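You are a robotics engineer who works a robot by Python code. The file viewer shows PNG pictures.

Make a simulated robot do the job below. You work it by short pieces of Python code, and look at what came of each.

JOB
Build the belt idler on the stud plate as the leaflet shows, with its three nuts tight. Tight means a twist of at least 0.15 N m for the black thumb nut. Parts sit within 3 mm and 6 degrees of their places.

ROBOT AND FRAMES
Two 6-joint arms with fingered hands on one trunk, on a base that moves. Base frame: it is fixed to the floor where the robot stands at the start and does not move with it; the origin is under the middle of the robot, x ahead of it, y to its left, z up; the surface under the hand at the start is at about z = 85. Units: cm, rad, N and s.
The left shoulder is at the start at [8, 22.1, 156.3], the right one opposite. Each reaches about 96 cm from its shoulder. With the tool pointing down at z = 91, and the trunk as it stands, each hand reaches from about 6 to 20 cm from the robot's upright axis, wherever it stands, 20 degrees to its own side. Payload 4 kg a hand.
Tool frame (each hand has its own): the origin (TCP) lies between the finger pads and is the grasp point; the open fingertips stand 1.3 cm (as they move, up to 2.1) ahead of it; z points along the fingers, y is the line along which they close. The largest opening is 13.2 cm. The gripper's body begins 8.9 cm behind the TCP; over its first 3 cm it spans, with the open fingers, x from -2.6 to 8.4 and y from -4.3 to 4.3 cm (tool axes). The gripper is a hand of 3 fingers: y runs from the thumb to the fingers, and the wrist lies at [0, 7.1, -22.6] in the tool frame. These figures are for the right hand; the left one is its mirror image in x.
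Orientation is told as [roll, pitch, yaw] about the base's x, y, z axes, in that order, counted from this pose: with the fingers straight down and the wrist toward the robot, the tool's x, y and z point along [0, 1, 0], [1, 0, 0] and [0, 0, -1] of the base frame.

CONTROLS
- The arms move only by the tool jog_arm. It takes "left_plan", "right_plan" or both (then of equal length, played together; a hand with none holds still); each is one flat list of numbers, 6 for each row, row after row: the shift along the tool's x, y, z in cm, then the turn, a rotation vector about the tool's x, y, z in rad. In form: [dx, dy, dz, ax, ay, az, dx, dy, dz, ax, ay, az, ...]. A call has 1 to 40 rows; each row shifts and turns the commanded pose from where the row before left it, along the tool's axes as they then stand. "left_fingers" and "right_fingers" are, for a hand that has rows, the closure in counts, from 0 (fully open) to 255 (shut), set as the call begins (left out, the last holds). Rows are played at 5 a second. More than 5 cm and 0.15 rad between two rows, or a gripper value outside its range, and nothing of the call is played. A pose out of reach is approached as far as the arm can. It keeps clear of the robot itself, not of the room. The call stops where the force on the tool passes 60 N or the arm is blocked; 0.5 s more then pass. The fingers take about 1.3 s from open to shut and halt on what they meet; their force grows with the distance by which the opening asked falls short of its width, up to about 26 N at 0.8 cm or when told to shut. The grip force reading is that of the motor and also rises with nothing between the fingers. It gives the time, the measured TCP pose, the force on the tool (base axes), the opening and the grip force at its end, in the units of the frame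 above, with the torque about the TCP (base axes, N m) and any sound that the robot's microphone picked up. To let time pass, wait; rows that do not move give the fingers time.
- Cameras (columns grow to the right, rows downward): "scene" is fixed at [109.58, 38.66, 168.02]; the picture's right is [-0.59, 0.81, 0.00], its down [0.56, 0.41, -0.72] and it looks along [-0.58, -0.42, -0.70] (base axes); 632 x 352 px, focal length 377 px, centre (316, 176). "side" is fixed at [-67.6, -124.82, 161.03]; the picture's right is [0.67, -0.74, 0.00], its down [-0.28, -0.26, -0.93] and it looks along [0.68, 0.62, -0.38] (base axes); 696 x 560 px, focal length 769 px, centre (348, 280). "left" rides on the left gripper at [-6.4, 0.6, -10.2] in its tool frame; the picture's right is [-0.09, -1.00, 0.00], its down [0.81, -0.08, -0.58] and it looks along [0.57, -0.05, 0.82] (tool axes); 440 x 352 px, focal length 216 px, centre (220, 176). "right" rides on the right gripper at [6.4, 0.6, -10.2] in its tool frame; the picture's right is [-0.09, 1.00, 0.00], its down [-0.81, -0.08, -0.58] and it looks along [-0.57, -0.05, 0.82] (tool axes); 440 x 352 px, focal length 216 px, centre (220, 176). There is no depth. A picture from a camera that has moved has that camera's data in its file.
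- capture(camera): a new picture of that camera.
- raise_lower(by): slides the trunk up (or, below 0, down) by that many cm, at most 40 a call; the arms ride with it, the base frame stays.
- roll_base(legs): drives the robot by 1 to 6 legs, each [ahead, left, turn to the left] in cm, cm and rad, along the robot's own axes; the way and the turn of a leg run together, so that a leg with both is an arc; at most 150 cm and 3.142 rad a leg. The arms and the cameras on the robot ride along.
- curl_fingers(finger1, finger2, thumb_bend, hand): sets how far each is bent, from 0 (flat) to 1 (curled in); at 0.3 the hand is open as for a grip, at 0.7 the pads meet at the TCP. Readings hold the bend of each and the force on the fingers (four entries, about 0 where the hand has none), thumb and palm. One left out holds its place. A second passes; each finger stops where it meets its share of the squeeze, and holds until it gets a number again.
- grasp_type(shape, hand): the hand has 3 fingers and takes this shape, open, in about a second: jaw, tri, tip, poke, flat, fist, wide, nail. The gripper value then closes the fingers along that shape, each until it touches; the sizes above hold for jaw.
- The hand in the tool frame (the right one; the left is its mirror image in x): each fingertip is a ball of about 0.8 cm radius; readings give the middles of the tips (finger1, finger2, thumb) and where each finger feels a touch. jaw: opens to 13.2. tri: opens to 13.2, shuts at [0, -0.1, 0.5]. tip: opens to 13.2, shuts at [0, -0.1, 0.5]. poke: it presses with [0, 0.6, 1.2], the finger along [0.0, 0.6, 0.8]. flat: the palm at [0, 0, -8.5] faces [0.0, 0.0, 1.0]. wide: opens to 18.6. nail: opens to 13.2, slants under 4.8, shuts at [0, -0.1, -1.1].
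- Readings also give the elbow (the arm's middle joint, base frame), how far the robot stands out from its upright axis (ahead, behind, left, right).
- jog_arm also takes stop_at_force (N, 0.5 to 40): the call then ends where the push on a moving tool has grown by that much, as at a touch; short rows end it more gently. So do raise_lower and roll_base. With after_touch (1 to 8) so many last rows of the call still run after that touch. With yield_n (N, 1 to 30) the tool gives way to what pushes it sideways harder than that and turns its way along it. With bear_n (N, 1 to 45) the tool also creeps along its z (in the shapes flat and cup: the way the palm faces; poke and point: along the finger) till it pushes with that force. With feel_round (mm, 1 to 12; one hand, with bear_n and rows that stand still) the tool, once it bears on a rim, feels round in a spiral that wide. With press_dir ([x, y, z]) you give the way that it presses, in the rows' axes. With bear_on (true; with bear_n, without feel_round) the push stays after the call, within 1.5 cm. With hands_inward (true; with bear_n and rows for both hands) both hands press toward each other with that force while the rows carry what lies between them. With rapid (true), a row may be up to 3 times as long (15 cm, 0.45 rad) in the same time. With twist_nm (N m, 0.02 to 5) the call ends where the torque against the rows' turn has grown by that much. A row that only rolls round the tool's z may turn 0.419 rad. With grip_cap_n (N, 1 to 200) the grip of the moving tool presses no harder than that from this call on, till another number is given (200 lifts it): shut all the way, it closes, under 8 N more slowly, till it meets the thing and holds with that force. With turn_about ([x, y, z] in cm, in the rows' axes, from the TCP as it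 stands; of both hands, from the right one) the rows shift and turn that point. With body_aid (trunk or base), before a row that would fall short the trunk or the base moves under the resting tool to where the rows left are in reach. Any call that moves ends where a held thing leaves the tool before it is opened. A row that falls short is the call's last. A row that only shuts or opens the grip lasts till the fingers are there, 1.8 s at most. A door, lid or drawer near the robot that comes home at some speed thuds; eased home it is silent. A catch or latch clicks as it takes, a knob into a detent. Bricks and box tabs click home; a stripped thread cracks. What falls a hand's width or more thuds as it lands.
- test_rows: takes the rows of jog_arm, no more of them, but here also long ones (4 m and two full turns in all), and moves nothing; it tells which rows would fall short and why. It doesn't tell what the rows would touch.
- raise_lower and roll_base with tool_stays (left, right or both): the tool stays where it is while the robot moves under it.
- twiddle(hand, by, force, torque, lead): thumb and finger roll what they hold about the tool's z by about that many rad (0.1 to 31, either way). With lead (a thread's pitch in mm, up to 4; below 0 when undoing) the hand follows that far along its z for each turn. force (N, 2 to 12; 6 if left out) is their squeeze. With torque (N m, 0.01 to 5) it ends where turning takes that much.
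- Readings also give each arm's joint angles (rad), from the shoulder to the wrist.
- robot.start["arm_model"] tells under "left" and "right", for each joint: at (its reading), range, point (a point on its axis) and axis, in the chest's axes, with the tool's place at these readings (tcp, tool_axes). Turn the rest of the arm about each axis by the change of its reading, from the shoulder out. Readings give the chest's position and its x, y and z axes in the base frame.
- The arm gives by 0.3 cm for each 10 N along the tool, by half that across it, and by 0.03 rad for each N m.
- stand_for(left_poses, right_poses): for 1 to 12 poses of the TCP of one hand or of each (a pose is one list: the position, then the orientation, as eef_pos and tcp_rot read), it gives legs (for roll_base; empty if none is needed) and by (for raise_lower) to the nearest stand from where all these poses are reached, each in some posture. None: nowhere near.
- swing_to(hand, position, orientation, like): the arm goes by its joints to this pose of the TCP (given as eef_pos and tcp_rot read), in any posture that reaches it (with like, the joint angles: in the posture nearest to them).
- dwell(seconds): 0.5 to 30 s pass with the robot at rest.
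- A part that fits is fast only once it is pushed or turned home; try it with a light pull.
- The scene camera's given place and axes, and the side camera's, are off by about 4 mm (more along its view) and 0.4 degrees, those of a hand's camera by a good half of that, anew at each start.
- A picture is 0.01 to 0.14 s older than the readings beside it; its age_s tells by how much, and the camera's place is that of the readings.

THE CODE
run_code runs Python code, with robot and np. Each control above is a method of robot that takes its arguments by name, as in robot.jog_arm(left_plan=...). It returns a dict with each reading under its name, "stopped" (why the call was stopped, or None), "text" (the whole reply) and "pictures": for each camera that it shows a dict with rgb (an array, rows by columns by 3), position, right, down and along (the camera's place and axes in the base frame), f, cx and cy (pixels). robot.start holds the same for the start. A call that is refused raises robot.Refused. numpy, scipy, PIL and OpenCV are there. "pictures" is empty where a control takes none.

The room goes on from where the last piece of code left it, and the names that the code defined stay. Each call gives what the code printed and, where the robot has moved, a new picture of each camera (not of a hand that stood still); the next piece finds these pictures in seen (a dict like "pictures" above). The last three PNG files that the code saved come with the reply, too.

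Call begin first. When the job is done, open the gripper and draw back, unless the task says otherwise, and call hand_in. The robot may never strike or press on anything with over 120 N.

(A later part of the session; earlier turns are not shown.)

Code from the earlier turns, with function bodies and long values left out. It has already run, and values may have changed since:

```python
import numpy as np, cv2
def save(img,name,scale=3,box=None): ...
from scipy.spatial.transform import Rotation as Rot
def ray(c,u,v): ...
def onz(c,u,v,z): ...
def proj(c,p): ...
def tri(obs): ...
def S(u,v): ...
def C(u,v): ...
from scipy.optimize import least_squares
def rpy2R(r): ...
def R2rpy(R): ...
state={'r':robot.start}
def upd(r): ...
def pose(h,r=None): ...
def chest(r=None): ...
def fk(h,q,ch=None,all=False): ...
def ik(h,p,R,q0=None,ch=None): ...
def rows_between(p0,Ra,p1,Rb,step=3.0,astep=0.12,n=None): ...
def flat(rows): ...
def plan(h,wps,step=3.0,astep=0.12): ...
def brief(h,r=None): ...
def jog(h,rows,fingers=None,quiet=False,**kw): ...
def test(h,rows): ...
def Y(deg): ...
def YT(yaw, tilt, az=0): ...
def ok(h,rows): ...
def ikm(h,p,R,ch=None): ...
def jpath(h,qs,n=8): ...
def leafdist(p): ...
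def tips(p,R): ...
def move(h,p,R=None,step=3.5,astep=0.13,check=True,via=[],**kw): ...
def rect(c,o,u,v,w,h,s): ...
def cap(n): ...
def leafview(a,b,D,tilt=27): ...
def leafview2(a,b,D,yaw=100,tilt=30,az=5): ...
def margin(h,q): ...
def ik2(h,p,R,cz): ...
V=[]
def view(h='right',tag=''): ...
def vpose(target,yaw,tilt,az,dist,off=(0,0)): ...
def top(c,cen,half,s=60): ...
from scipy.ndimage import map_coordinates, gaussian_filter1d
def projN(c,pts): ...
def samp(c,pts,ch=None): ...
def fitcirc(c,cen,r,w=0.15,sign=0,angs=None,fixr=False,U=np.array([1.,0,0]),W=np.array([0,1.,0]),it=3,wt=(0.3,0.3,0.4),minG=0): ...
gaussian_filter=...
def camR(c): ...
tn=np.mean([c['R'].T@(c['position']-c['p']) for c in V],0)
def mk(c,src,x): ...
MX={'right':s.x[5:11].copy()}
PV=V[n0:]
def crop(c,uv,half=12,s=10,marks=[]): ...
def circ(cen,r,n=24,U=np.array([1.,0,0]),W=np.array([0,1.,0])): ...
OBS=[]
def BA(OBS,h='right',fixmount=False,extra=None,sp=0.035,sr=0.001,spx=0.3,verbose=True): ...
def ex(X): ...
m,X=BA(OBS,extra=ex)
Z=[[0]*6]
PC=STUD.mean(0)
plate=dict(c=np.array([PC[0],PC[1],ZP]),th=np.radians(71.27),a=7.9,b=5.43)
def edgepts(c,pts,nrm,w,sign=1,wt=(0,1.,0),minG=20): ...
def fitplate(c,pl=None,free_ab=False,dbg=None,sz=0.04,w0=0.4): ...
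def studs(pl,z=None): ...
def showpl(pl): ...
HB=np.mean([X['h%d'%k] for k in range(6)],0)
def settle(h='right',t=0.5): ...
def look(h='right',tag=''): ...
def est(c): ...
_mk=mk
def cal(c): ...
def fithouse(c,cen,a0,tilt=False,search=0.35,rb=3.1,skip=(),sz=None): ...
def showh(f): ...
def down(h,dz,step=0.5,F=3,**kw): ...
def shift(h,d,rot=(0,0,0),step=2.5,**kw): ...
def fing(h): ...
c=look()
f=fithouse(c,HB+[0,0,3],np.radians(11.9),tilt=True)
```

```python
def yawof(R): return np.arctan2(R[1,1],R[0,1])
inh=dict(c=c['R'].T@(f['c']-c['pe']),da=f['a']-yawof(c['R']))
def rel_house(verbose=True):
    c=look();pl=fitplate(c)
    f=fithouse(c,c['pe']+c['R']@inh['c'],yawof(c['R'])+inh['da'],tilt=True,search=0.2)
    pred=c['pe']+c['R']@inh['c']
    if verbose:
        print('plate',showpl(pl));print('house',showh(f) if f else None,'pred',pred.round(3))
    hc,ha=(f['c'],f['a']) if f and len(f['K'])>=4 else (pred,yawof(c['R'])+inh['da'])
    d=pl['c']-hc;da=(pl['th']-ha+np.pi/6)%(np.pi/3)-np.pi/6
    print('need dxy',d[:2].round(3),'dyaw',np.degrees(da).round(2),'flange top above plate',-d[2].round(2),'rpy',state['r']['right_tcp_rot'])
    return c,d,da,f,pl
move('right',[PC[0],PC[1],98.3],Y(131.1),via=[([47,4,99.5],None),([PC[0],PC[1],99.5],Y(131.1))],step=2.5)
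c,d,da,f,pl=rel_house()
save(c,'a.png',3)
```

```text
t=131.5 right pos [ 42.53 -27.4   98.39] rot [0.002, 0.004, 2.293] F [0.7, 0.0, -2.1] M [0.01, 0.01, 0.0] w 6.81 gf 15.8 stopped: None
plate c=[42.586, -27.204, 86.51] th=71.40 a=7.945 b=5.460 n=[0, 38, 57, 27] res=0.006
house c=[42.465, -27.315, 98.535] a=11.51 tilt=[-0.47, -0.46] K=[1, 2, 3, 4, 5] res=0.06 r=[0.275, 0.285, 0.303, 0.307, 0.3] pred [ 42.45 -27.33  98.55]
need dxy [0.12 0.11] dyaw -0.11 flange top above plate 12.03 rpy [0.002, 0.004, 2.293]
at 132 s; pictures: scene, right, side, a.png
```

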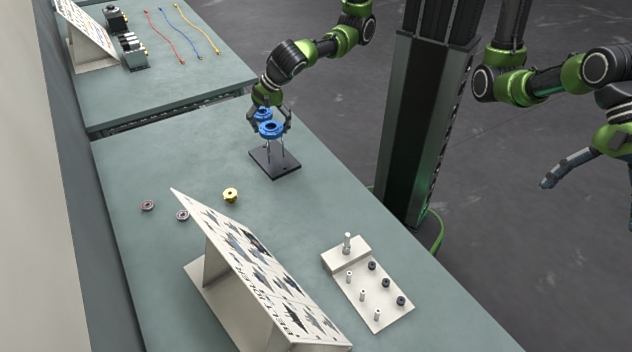

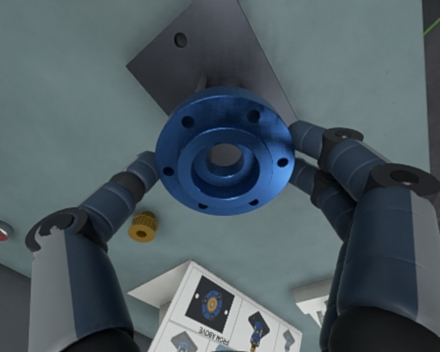

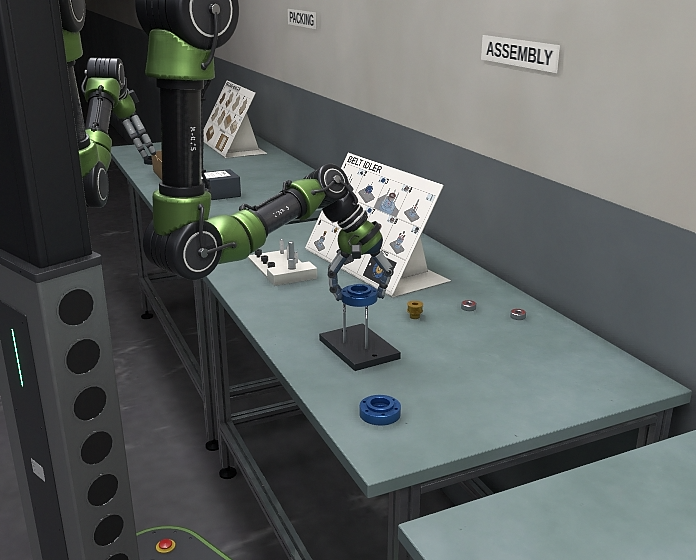

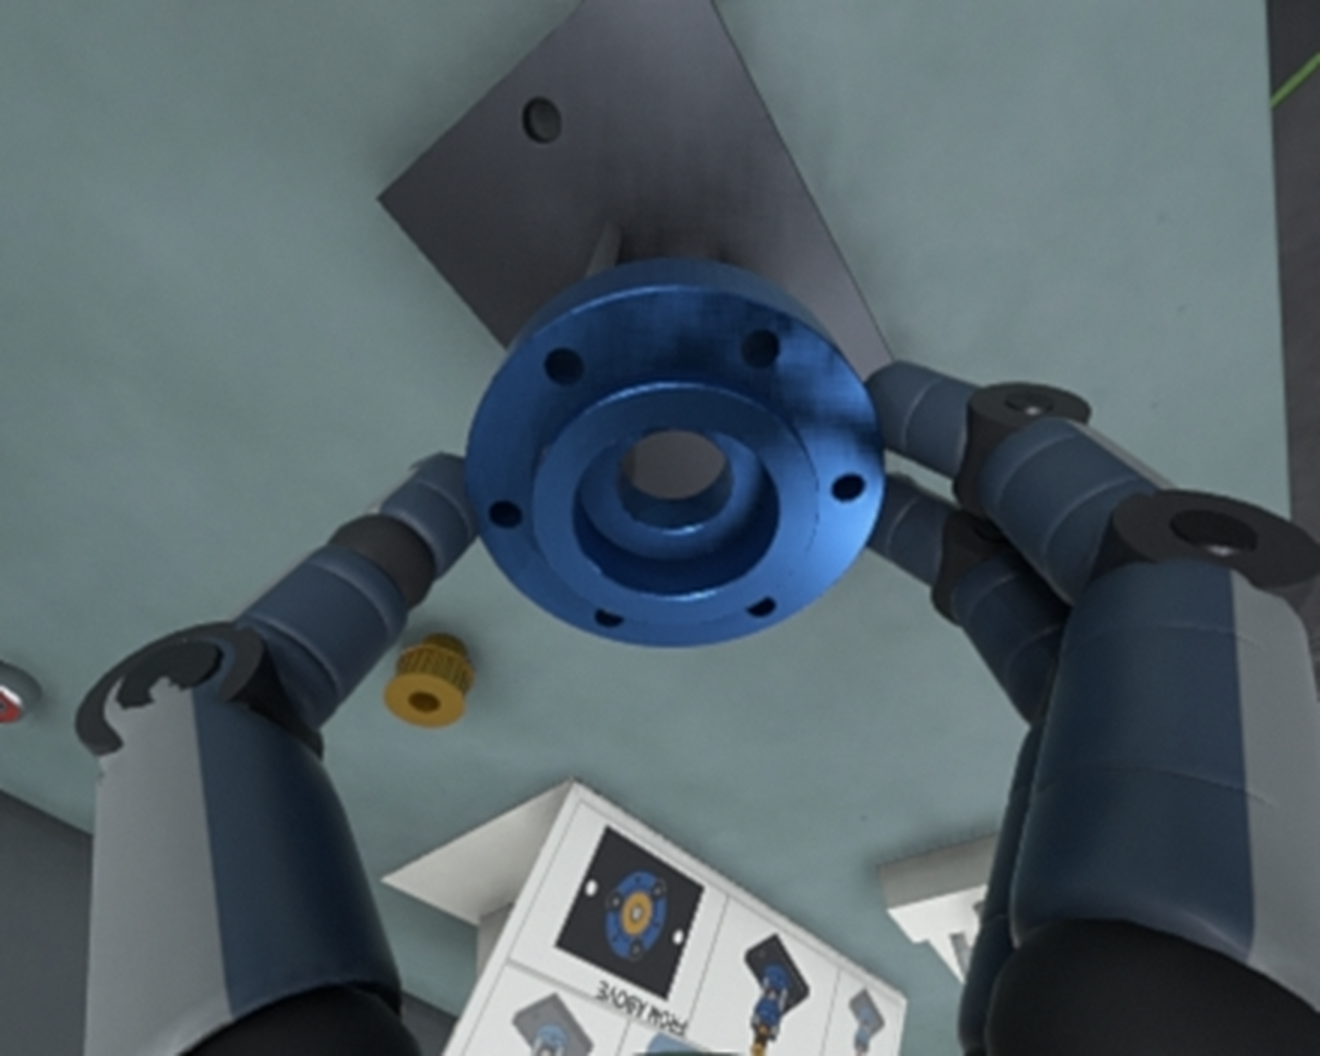

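```python
shift('right',[d[0],d[1],-0.65],(0.001,-0.007,da))
c,d,da,f,pl=rel_house()
for i in range(3):
    if np.linalg.norm(d[:2])<0.03: break
    shift('right',[d[0],d[1],0],(0,0,da));c,d,da,f,pl=rel_house()
```

```text
t=132.7 right pos [ 42.69 -27.04  97.87] rot [-0.006, 0.002, 2.292] F [0.0, 0.0, -2.1] M [-0.01, -0.02, 0.02] w 6.81 gf 16.1 stopped: None
plate c=[42.608, -27.077, 86.567] th=71.41 a=7.945 b=5.460 n=[0, 34, 54, 29] res=0.007
house c=[42.7, -27.025, 97.978] a=11.49 tilt=[-0.01, -0.71] K=[1, 2, 3, 4, 5] res=0.06 r=[0.278, 0.288, 0.305, 0.305, 0.3] pred [ 42.69 -27.04  98.  ]
need dxy [-0.09 -0.05] dyaw -0.08 flange top above plate 11.41 rpy [-0.006, 0.002, 2.292]
t=133.8 right pos [ 42.68 -27.17  97.72] rot [-0.006, 0.002, 2.292] F [-0.5, -1.1, -1.7] M [0.01, -0.01, 0.01] w 6.81 gf 16.1 stopped: None
plate c=[42.519, -27.134, 86.514] th=71.37 a=7.945 b=5.460 n=[0, 35, 48, 29] res=0.007
house c=[42.557, -27.171, 97.832] a=11.34 tilt=[-0.21, -0.72] K=[0, 2, 3, 4, 5] res=0.07 r=[0.291, 0.289, 0.307, 0.308, 0.306] pred [ 42.54 -27.18  97.85]
need dxy [-0.04  0.04] dyaw 0.03 flange top above plate 11.32 rpy [-0.006, 0.002, 2.292]
t=134.7 right pos [ 42.63 -27.13  97.71] rot [-0.006, 0.002, 2.292] F [0.1, -0.7, -1.5] M [-0.02, 0.02, -0.05] w 6.81 gf 15.0 stopped: None
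plate c=[42.645, -27.122, 86.585] th=71.38 a=7.945 b=5.460 n=[0, 35, 49, 28] res=0.005
house c=[42.644, -27.097, 97.897] a=11.38 tilt=[-0.27, -0.57] K=[2, 3, 4, 5] res=0.06 r=[0.288, 0.306, 0.307, 0.305] pred [ 42.63 -27.1   97.91]
need dxy [ 0.   -0.03] dyaw -0.0 flange top above plate 11.31 rpy [-0.006, 0.002, 2.292]
at 135 s; pictures: scene, right, side
```

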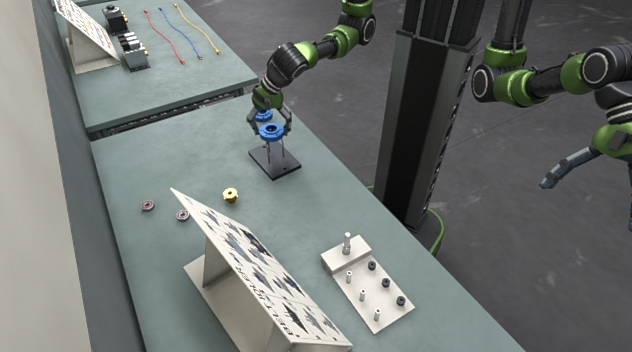

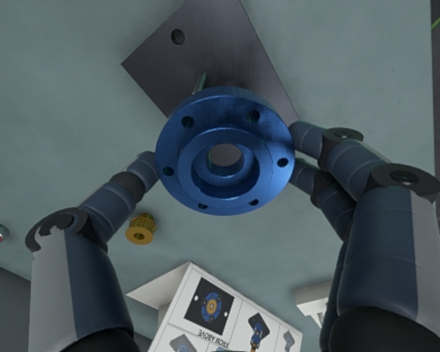

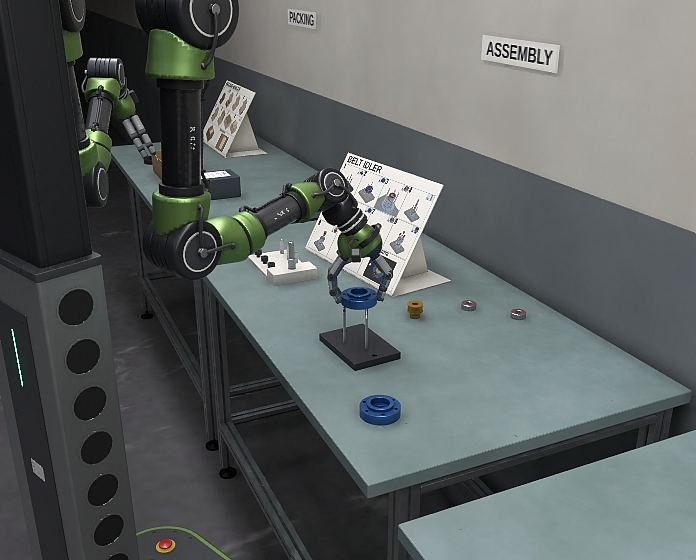

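```python
def rotto(h,Rt):
    return Rot.from_matrix(Rt@pose(h)[1].T).as_rotvec()
rv=rotto('right',rpy2R([0.002,-0.004,2.292]));print(rv*100)
shift('right',[0,-0.02,0],rv)
c,d,da,f,pl=rel_house()
if np.linalg.norm(d[:2])>0.04:
    shift('right',[d[0],d[1],0],(0,0,da));c,d,da,f,pl=rel_house()
down('right',1.2,0.1,4)
c,d,da,f,pl=rel_house();brief('right')
```

```text
[-0.08  1.    0.  ]
t=135.7 right pos [ 42.67 -27.15  97.67] rot [-0.002, 0.002, 2.282] F [0.7, 0.2, -1.6] M [0.01, 0.02, -0.02] w 6.81 gf 15.9 stopped: None
plate c=[42.63, -27.176, 86.489] th=71.30 a=7.945 b=5.460 n=[0, 35, 51, 28] res=0.006
house c=[42.632, -27.115, 97.79] a=10.80 tilt=[-0.32, -0.58] K=[0, 2, 3, 4, 5] res=0.09 r=[0.288, 0.289, 0.307, 0.308, 0.305] pred [ 42.62 -27.12  97.81]
need dxy [-0.   -0.06] dyaw 0.5 flange top above plate 11.3 rpy [-0.003, 0.002, 2.282]
t=136.7 right pos [ 42.72 -27.2   97.67] rot [-0.003, 0.002, 2.29] F [0.3, -0.4, -2.7] M [0.02, -0.01, 0.01] w 6.81 gf 16.3 stopped: None
plate c=[42.622, -27.168, 86.599] th=71.34 a=7.945 b=5.460 n=[0, 35, 49, 29] res=0.005
house c=[42.642, -27.128, 97.896] a=11.37 tilt=[-0.32, -0.5] K=[2, 3, 4, 5] res=0.07 r=[0.287, 0.305, 0.307, 0.299] pred [ 42.63 -27.14  97.92]
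need dxy [-0.02 -0.04] dyaw -0.02 flange top above plate 11.3 rpy [-0.003, 0.002, 2.291]
t=139.9 right pos [ 42.65 -27.16  96.45] rot [-0.003, 0.002, 2.291] F [-0.4, 0.3, -1.1] M [0.04, 0.01, 0.04] w 6.81 gf 16.4 stopped: None
plate c=[42.626, -27.068, 86.477] th=71.31 a=7.945 b=5.460 n=[0, 35, 47, 28] res=0.006
house c=[42.589, -27.058, 96.604] a=11.26 tilt=[-0.21, -0.72] K=[0, 2, 3, 4, 5] res=0.08 r=[0.287, 0.292, 0.304, 0.31, 0.305] pred [ 42.58 -27.06  96.62]
need dxy [ 0.04 -0.01] dyaw 0.05 flange top above plate 10.13 rpy [-0.003, 0.002, 2.291]
t=140.4 right pos [ 42.66 -27.16  96.43] rot [-0.003, 0.002, 2.291] F [0.4, 0.9, -2.2] M [0.02, -0.01, 0.0] w 6.81 gf 16.1 stopped: None
at 140 s; pictures: scene, right, side
```

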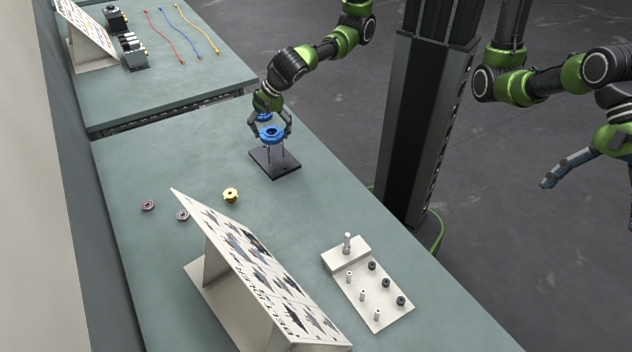

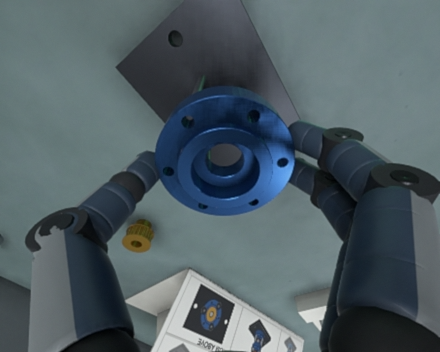

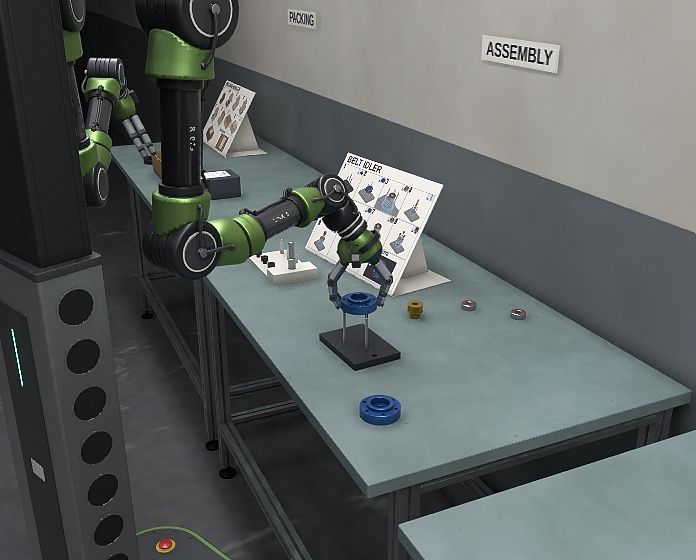

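```python
for i in range(3):
    r=down('right',2.5,0.25,5)
    c,d,da,f,pl=rel_house()
    if r['stopped']: break
fing('right')
```

```text
t=142.8 right pos [ 42.54 -27.06  94.05] rot [-0.003, 0.002, 2.291] F [2.1, 1.3, -0.7] M [0.03, -0.02, 0.03] w 6.76 gf 15.9 stopped: None
few holes [(3, array([252.44, 116.05]), np.float64(0.3067326287851913)), (5, array([167.68, 171.28]), np.float64(0.3020838484137142))]
plate c=[42.568, -27.091, 86.519] th=71.27 a=7.945 b=5.460 n=[3, 34, 44, 28] res=0.006
house None pred [ 42.49 -27.08  94.17]
need dxy [ 0.08 -0.01] dyaw -0.18 flange top above plate 7.65 rpy [-0.003, 0.002, 2.291]
t=145.8 right pos [ 42.65 -27.17  91.4 ] rot [-0.003, 0.002, 2.291] F [0.1, 0.4, -2.4] M [0.0, 0.01, 0.01] w 6.76 gf 16.2 stopped: None
few holes [(3, array([252.47, 116.23]), np.float64(0.30628897838472247))]
plate c=[42.635, -27.147, 86.51] th=71.26 a=7.945 b=5.460 n=[2, 32, 36, 31] res=0.005
house None pred [ 42.55 -27.12  91.64]
need dxy [ 0.08 -0.03] dyaw -0.19 flange top above plate 5.13 rpy [-0.003, 0.002, 2.291]
t=148.8 right pos [ 42.58 -27.09  89.04] rot [-0.003, 0.002, 2.291] F [0.8, 0.8, -1.1] M [-0.02, 0.0, 0.0] w 6.76 gf 15.8 stopped: None
few holes [(3, array([252.59, 116.14]), np.float64(0.30312395508855877))]
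plate c=[42.605, -27.077, 86.574] th=71.17 a=7.945 b=5.460 n=[35, 31, 34, 40] res=0.005
house None pred [ 42.52 -27.08  89.2 ]
need dxy [0.09 0.01] dyaw -0.28 flange top above plate 2.63 rpy [-0.003, 0.002, 2.291]
  tips [[1.24, 4.19, 0.51], [-1.14, 4.22, 0.49], [-0.03, -4.28, 0.34]] ff [8.4, 8.5, 0.1, 0.1, 16.5, 0.1] touch [[0.95, 3.79, 0.45], [-1.0, 3.76, 0.5], [-0.01, -3.67, 0.33]]
at 149 s; pictures: scene, right, side
```

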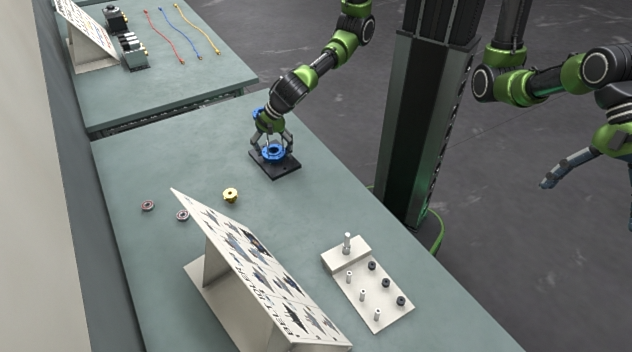

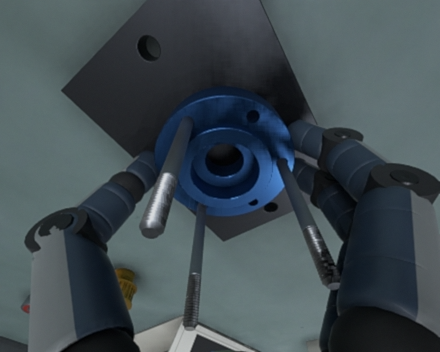

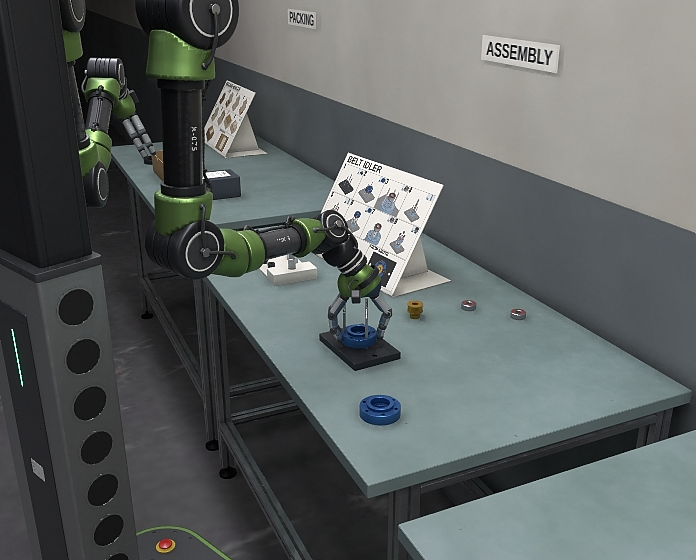

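```python
r=down('right',1.2,0.1,4);fing('right')
c=look();pl=fitplate(c);print(showpl(pl),c['pe'])
save(c,'a.png',3)
if c['pe'][2]<88.5:
    jog('right',Z*4,fingers=70)
    c1=look();c_low=c1
    shift('right',[0,0,10],step=1.5,stop_at_force=6)
    c=look();pl=fitplate(c);print(showpl(pl));f=fithouse(c,pl['c']+[0,0,1.87],pl['th'],tilt=True,skip=(1,3,5));print(showh(f) if f else None)
```

```text
t=152.0 right pos [ 42.56 -27.29  88.33] rot [-0.001, 0.001, 2.291] F [-0.5, 0.3, -1.1] M [0.04, 0.03, -0.04] w 6.75 gf 15.8 stopped: stopped in row 11 (right hand): the force on the tool changed by as much as was asked; the commanded pose now lies on the row's line, as far along as the tool got
  tips [[1.24, 4.19, 0.51], [-1.14, 4.22, 0.49], [-0.03, -4.28, 0.34]] ff [8.7, 8.8, 0.0, 0.1, 16.8, 0.0] touch [[0.99, 3.64, 0.56], [-0.97, 3.69, 0.58], [0.0, -3.69, 0.43]]
c=[42.615, -27.134, 86.59] th=71.18 a=7.945 b=5.460 n=[37, 31, 31, 47] res=0.006 [ 42.62 -27.25  88.37]
t=154.3 right pos [ 42.56 -27.25  88.21] rot [-0.003, 0.002, 2.291] F [-1.1, -0.5, 0.3] M [0.04, -0.01, -0.01] w 9.57 gf 0.0 stopped: None
t=159.3 right pos [ 42.6  -27.23  98.26] rot [-0.003, 0.002, 2.291] F [0.1, -0.6, -0.3] M [-0.04, -0.01, 0.03] w 9.58 gf 0.0 stopped: None
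c=[42.636, -27.161, 86.546] th=71.25 a=7.945 b=5.460 n=[40, 36, 59, 68] res=0.008
c=[42.605, -27.2, 88.514] a=71.07 tilt=[-0.24, -0.07] K=[0, 2, 4] res=0.00 r=[0.265, 0.291, 0.278]
at 160 s; pictures: scene, right, side, a.png
```

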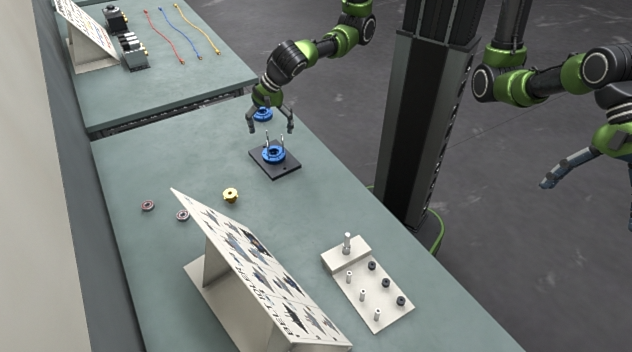

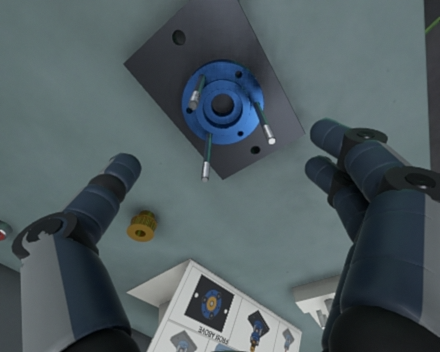

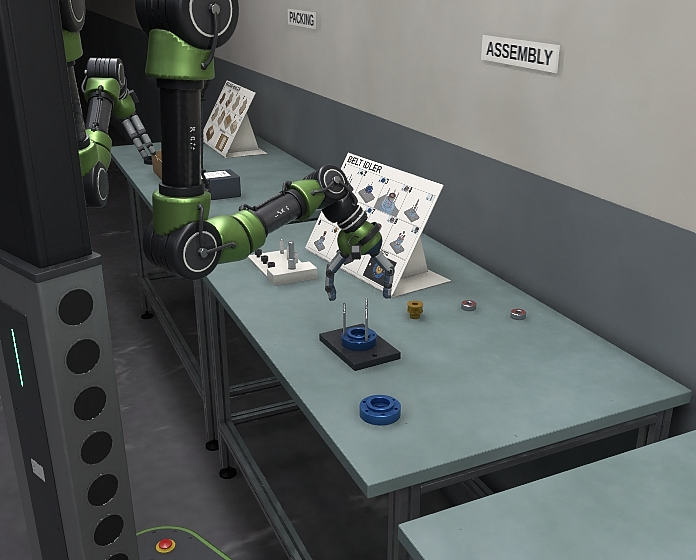

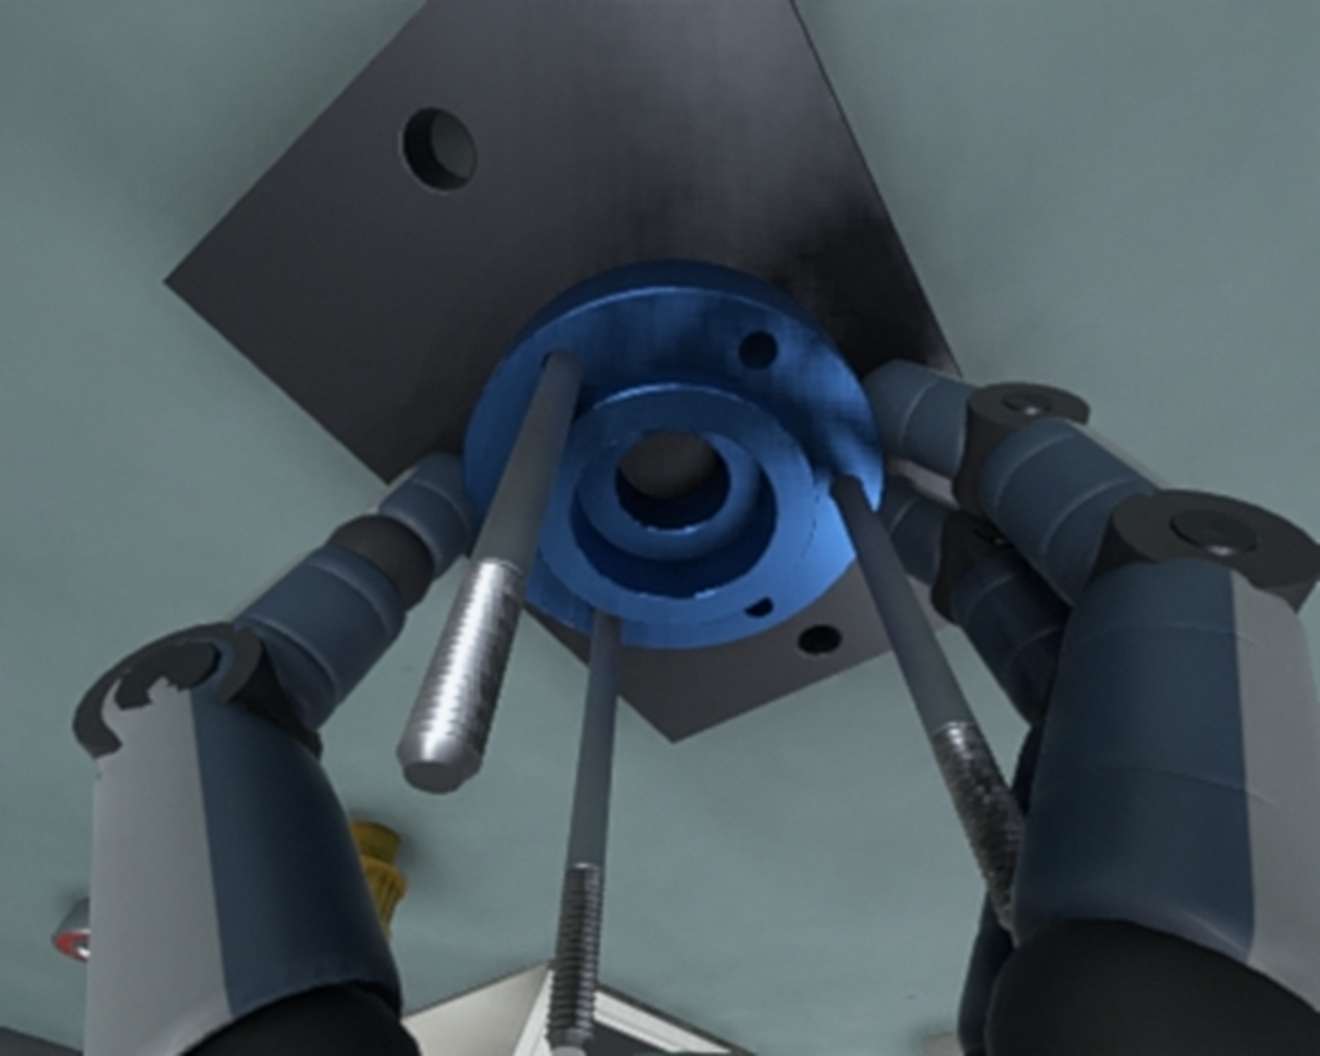

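```python
def fitring(c,cxy,z,r,w=0.12,angs=None,sign=0,fixxy=True,fixz=False,fixr=False,minG=30,it=3):
    x=np.array([cxy[0],cxy[1],z,r],float)
    angs=np.linspace(0,2*np.pi,72,endpoint=False) if angs is None else angs
    N=np.stack([np.cos(angs),np.sin(angs),0*angs],1);free=np.array([not fixxy,not fixxy,not fixz,not fixr])
    for k in range(it):
        q,m,I=edgepts(c,x[:3]+x[3]*N,N,w,sign=sign,wt=(.33,.33,.33),minG=minG)
        if m.sum()<8: return None
        D=q[m]-c['position']
        def f(y):
            xx=x.copy();xx[free]=y
            Q=c['position']+D*((xx[2]-c['position'][2])/D[:,2])[:,None]
            return np.linalg.norm(Q[:,:2]-xx[:2],axis=1)-xx[3]
        s=least_squares(f,x[free],loss='cauchy',f_scale=0.015);x[free]=s.x
    return dict(c=x[:3].copy(),r=x[3],n=int(m.sum()),res=float(np.median(abs(s.fun))),inl=int((abs(s.fun)<0.025).sum()))
def sr(f): return None if f is None else f"c={f['c'].round(3).tolist()} r={f['r']:.3f} n={f['n']} inl={f['inl']} res={f['res']:.3f}"
def overlay(c,items,center,half=60,s=8):
    return crop(c,projN(c,center),half,s,[(projN(c,p),col) for p,col in items])
cH=cal([v for v in V if abs(v['p'][2]-89.67)<0.1][0]);fH=fithouse(cH,[47.079,5.423,89.868],np.radians(11.9));h0=fH['c'];print(showh(fH))
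az=np.arctan2(*(cH['position']-h0)[1::-1])
near=az+np.linspace(-1.2,1.2,40);far=near+np.pi
it=[]
for nm,dz,r,an,fz in(('flange',0,3.75,None,False),('boss',0.6,2.45,None,False),('bore top',0.6,1.7,None,False),('thru top',-0.6,1.05,None,False)):
    f=fitring(cH,h0,h0[2]+dz,r,angs=an,fixz=fz);print(nm,sr(f),f['c'][2]-h0[2]);it.append((circ(f['c'],f['r'],48),(255,0,0)))
save(overlay(cH,it,h0,80,6),'a.png',1)
# thread pitch
cl_=c_low;pl=fitplate(cl_);S_=studs(pl)
zs=np.arange(92.5,95.9,0.005)
for k in range(2):
    dirc=(cl_['position']-S_[k])*[1,1,0];dirc/=np.linalg.norm(dirc)
    I=samp(cl_,np.stack([S_[k,0]+0*zs,S_[k,1]+0*zs,zs],1)+0.27*dirc).mean(1);I=np.nan_to_num(I-gaussian_filter1d(I,20))
    Fq=np.abs(np.fft.rfft(I*np.hanning(len(I)),8192));fr=np.fft.rfftfreq(8192,0.005);mm=(fr>4)&(fr<16);print('pitch',1/fr[mm][Fq[mm].argmax()])
```

```text
c=[47.079, 5.423, 89.868] a=11.92 tilt=[-0.0, -0.0] K=[1, 2, 4, 5] res=0.02 r=[0.277, 0.285, 0.303, 0.301]
flange c=[47.079, 5.423, 89.833] r=3.736 n=72 inl=52 res=0.010 -0.03544296787482892
boss c=[47.079, 5.423, 90.432] r=2.490 n=71 inl=45 res=0.022 0.5635113543416423
bore top c=[47.079, 5.423, 90.429] r=1.789 n=72 inl=58 res=0.013 0.5610396123694557
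thru top c=[47.079, 5.423, 89.209] r=1.096 n=72 inl=49 res=0.016 -0.6595939071953723
pitch 0.2497560975609756
pitch 0.09917675544794188
at 160 s; pictures: a.png
```

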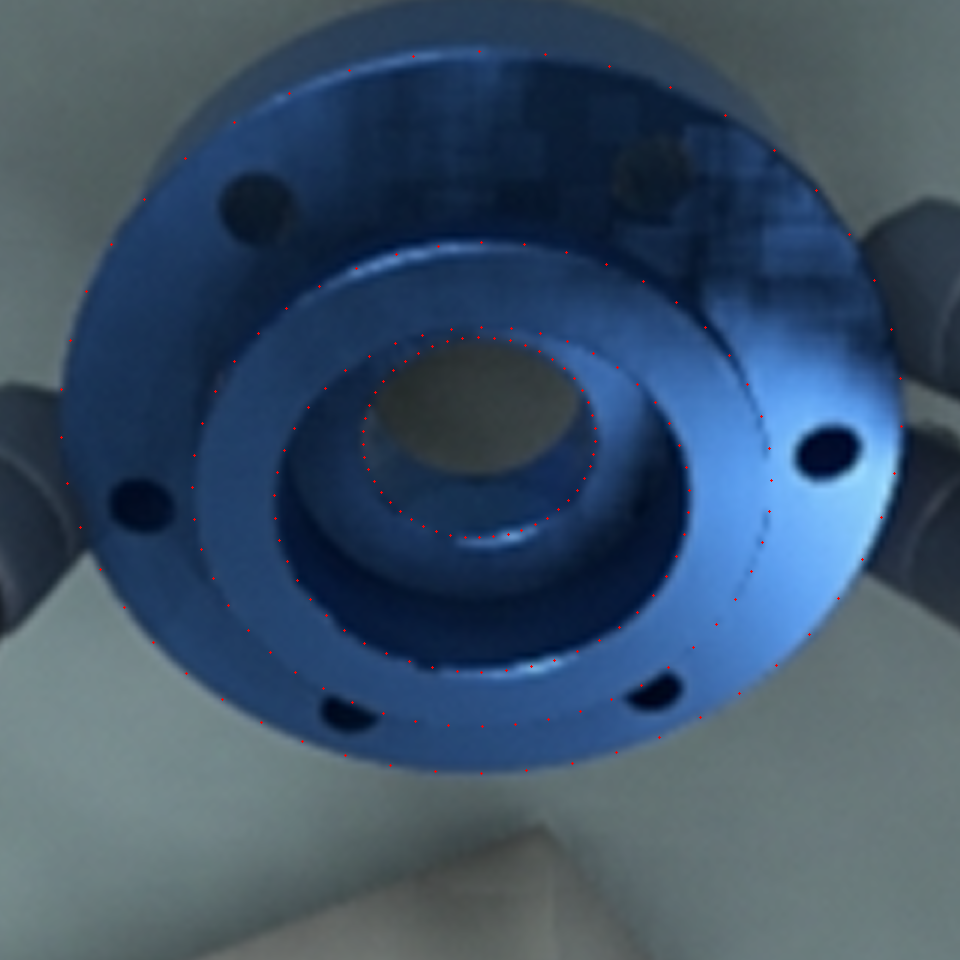

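```python
sd=seen['side']
for uv in((367,486),(180,240),(691,393),(399,524)): print('top',onz(sd,*uv,85))
for uv in((228,476),(212,448)): print('foot',onz(sd,*uv,0))
save(sd,'a.png',3,(100,230,480,560))
def ik3(h,p,R,cz,b=(0,0)):
    ch=(np.array([0.4+b[0],0.2+b[1],cz]),np.eye(3))
    for q0 in ([0,0.2,0,1.5,-0.6,-1.4,-1.6],[0,0.2,0,1.5,0.6,-1.4,1.6]):
        q,e=ik(h,np.array(p,float),R,q0,ch)
        if e<0.02 and q[5]<0: return margin(h,q),fk(h,q,ch,True)[2][3]
    return -1,None
yaws=[75,90,105,120,131,150,165,180,195,210]
for b in((0,0),(8,0),(12,0)):
  for n,p in(('b1',(76,-32.5,86)),('b2',(79.4,-44,86)),('plate',(42.6,-27,90)),('platehi',(42.6,-27,101))):
    for cz in(155,146,138):
        o=[ik3('right',p,Y(y),cz,b) for y in yaws]
        print(b,f'{n:8s}',cz,' '.join(f"{x[0]:5.2f}" for x in o),o[4][1])
```

```text
top [  8.09 -59.72  85.  ]
top [58.57 58.27 85.  ]
top [ 71.39 -86.89  85.  ]
top [  4.56 -69.04  85.  ]
foot [64.9  51.52  0.  ]
foot [71.51 68.56  0.  ]
(0, 0) b1       155 -1.00 -1.00 -1.00 -1.00 -1.00 -1.00 -1.00 -1.00 -1.00 -1.00 None
(0, 0) b1       146 -1.00 -1.00 -1.00 -1.00 -1.00 -1.00 -1.00 -1.00 -1.00 -1.00 None
(0, 0) b1       138 -1.00 -1.00 -1.00  0.28  0.41  0.39  0.02  0.09  0.45  0.43 [ 37.73 -24.37 115.28]
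(0, 0) b2       155 -1.00 -1.00 -1.00 -1.00 -1.00 -1.00 -1.00 -1.00 -1.00 -1.00 None
(0, 0) b2       146 -1.00 -1.00 -1.00 -1.00 -1.00 -1.00 -1.00 -1.00 -1.00 -1.00 None
(0, 0) b2       138 -1.00 -1.00 -1.00 -1.00 -1.00 -1.00 -1.00 -1.00 -1.00 -1.00 None
(0, 0) plate    155  0.26  0.42  0.59  0.77  0.83  0.46  0.05  0.11  0.51  0.82 [  3.92 -21.91 117.56]
(0, 0) plate    146  0.06  0.22  0.39  0.56  0.56  0.36  0.02  0.06  0.40  0.56 [  3.78 -21.91 108.57]
(0, 0) plate    138 -1.00  0.05  0.20  0.36  0.37  0.28 -1.00  0.03  0.31  0.36 [  5.77 -21.9  100.41]
(0, 0) platehi  155  0.02  0.18  0.34  0.51  0.51  0.34  0.01  0.05  0.38  0.50 [  4.08 -21.91 117.54]
(0, 0) platehi  146 -1.00 -1.00  0.13  0.28  0.31  0.25 -1.00  0.02  0.27  0.30 [  7.09 -21.89 108.36]
(0, 0) platehi  138 -1.00 -1.00 -1.00  0.06  0.14  0.13 -1.00 -1.00  0.14  0.15 [ 12.3  -21.85 100.63]
(8, 0) b1       155 -1.00 -1.00 -1.00 -1.00 -1.00  0.18  0.07  0.24  0.12 -1.00 None
(8, 0) b1       146 -1.00  0.31  0.50  0.63  0.70  0.38 -1.00  0.13  0.50  0.70 [ 37.81 -23.97 115.53]
(8, 0) b1       138  0.32  0.44  0.57  0.70  0.67  0.30 -1.00  0.08  0.40  0.69 [ 37.14 -23.9  107.05]
(8, 0) b2       155 -1.00 -1.00 -1.00 -1.00 -1.00 -1.00 -1.00 -1.00 -1.00 -1.00 None
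(8, 0) b2       146 -1.00 -1.00 -1.00 -1.00  0.13  0.21  0.00  0.25 -0.04 -1.00 [ 45.15 -30.23 123.93]
(8, 0) b2       138 -1.00  0.17  0.43  0.57  0.56  0.12 -1.00  0.32  0.61  0.50 [ 41.81 -29.27 111.8 ]
(8, 0) plate    155  0.26  0.43  0.61  0.68  0.66  0.46  0.00  0.22  0.64  0.67 [  4.2  -22.   119.19]
(8, 0) plate    146  0.06  0.23  0.41  0.41  0.39  0.36 -1.00  0.15  0.37  0.40 [  3.62 -22.01 110.38]
(8, 0) plate    138 -1.00  0.04  0.21  0.21  0.18  0.15 -1.00  0.10  0.16  0.19 [  5.26 -21.99 101.86]
(8, 0) platehi  155  0.02  0.18  0.36  0.36  0.34  0.31 -1.00  0.14  0.32  0.34 [  3.81 -22.   119.31]
(8, 0) platehi  146 -1.00 -1.00  0.13  0.14  0.11  0.08 -1.00  0.08  0.09  0.12 [  6.55 -21.98 109.51]
(8, 0) platehi  138 -1.00 -1.00 -1.00 -1.00 -1.00 -1.00 -1.00 -1.00 -1.00 -1.00 None
(12, 0) b1       155 -1.00 -1.00  0.19  0.40  0.49  0.50  0.01  0.23  0.56  0.47 [ 40.62 -24.01 123.7 ]
(12, 0) b1       146  0.44  0.56  0.70  0.84  0.75  0.34 -1.00  0.13  0.49  0.80 [ 37.39 -23.68 112.76]
(12, 0) b1       138  0.23  0.37  0.51  0.64  0.63  0.27 -1.00  0.09  0.40  0.67 [ 37.34 -23.67 104.74]
(12, 0) b2       155 -1.00 -1.00 -1.00 -1.00 -1.00 -1.00 -1.00 -1.00 -1.00 -1.00 None
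(12, 0) b2       146 -1.00  0.07  0.38  0.52  0.59  0.13  0.01  0.42  0.55  0.43 [ 42.88 -28.91 117.1 ]
(12, 0) b2       138  0.46  0.59  0.71  0.71  0.49  0.08 -1.00  0.32  0.63  0.75 [ 41.86 -28.6  108.23]
(12, 0) plate    155  0.27  0.44  0.62  0.62  0.60  0.46 -1.00  0.32  0.59  0.61 [  4.5  -22.07 120.6 ]
(12, 0) plate    146  0.07  0.24  0.37  0.34  0.32  0.30 -1.00  0.23  0.31  0.33 [  3.56 -22.08 112.04]
(12, 0) plate    138 -1.00  0.06  0.16  0.13  0.11  0.08 -1.00  0.08  0.09  0.12 [  4.77 -22.07 103.48]
(12, 0) platehi  155  0.03  0.20  0.32  0.28  0.27  0.24 -1.00  0.22  0.25  0.28 [  3.65 -22.08 120.99]
(12, 0) platehi  146 -1.00 -1.00  0.09  0.05  0.03  0.01 -1.00  0.00  0.02  0.04 [  5.92 -22.05 111.01]
(12, 0) platehi  138 -1.00 -1.00 -1.00 -1.00 -1.00 -1.00 -1.00 -1.00 -1.00 -1.00 None
at 160 s; pictures: a.png
```

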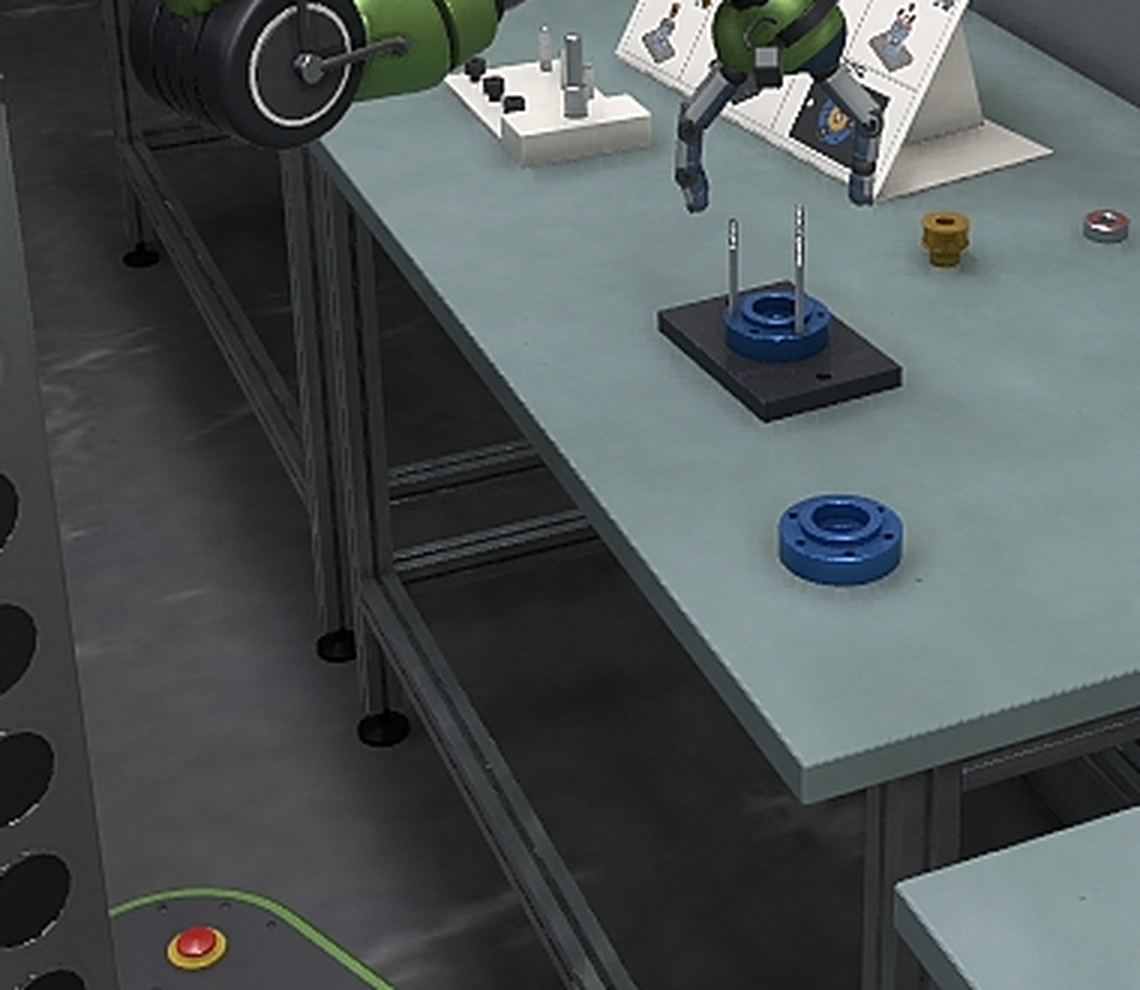

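```python
def trunk(cz,stay='right'):
    by=cz-state['r']['chest position'][2]
    r=upd(robot.raise_lower(by=float(by),tool_stays=stay));print('chest',r['chest position'],'elbow',r['right_elbow'],'stopped',r['stopped']);return r
move('right',[64,-33,99],Y(140),via=[([44,-27,101],None)])
trunk(146)
move('right',[70,-33,96],Y(140))
trunk(136)
move('right',[75.9,-32.5,91],Y(135),fingers=120)
c=look(tag='b1');print(state['r']['right_elbow'])
save(c,'a.png',3)
```

```text
t=161.9 right pos [ 63.97 -32.98  98.97] rot [0.006, -0.006, 2.45] F [-1.0, 0.2, -0.3] M [0.0, -0.01, -0.01] w 9.58 gf 0.1 stopped: None
chest [0.4, 0.05, 146.27] elbow [25.35, -24.51, 113.01] stopped None
t=165.0 right pos [ 69.98 -32.97  95.99] rot [0.001, 0.004, 2.45] F [0.2, -0.1, 0.4] M [-0.02, -0.01, -0.01] w 9.58 gf 0.0 stopped: None
chest [0.39, 0.05, 135.74] elbow [32.12, -24.87, 106.84] stopped None
t=168.4 right pos [ 75.84 -32.47  91.04] rot [-0.001, -0.004, 2.35] F [-0.2, -0.2, -0.2] M [-0.01, 0.02, 0.02] w 6.86 gf 0.1 stopped: None
[36.26, -24.32, 111.21]
at 169 s; pictures: scene, right, left, side, a.png
```

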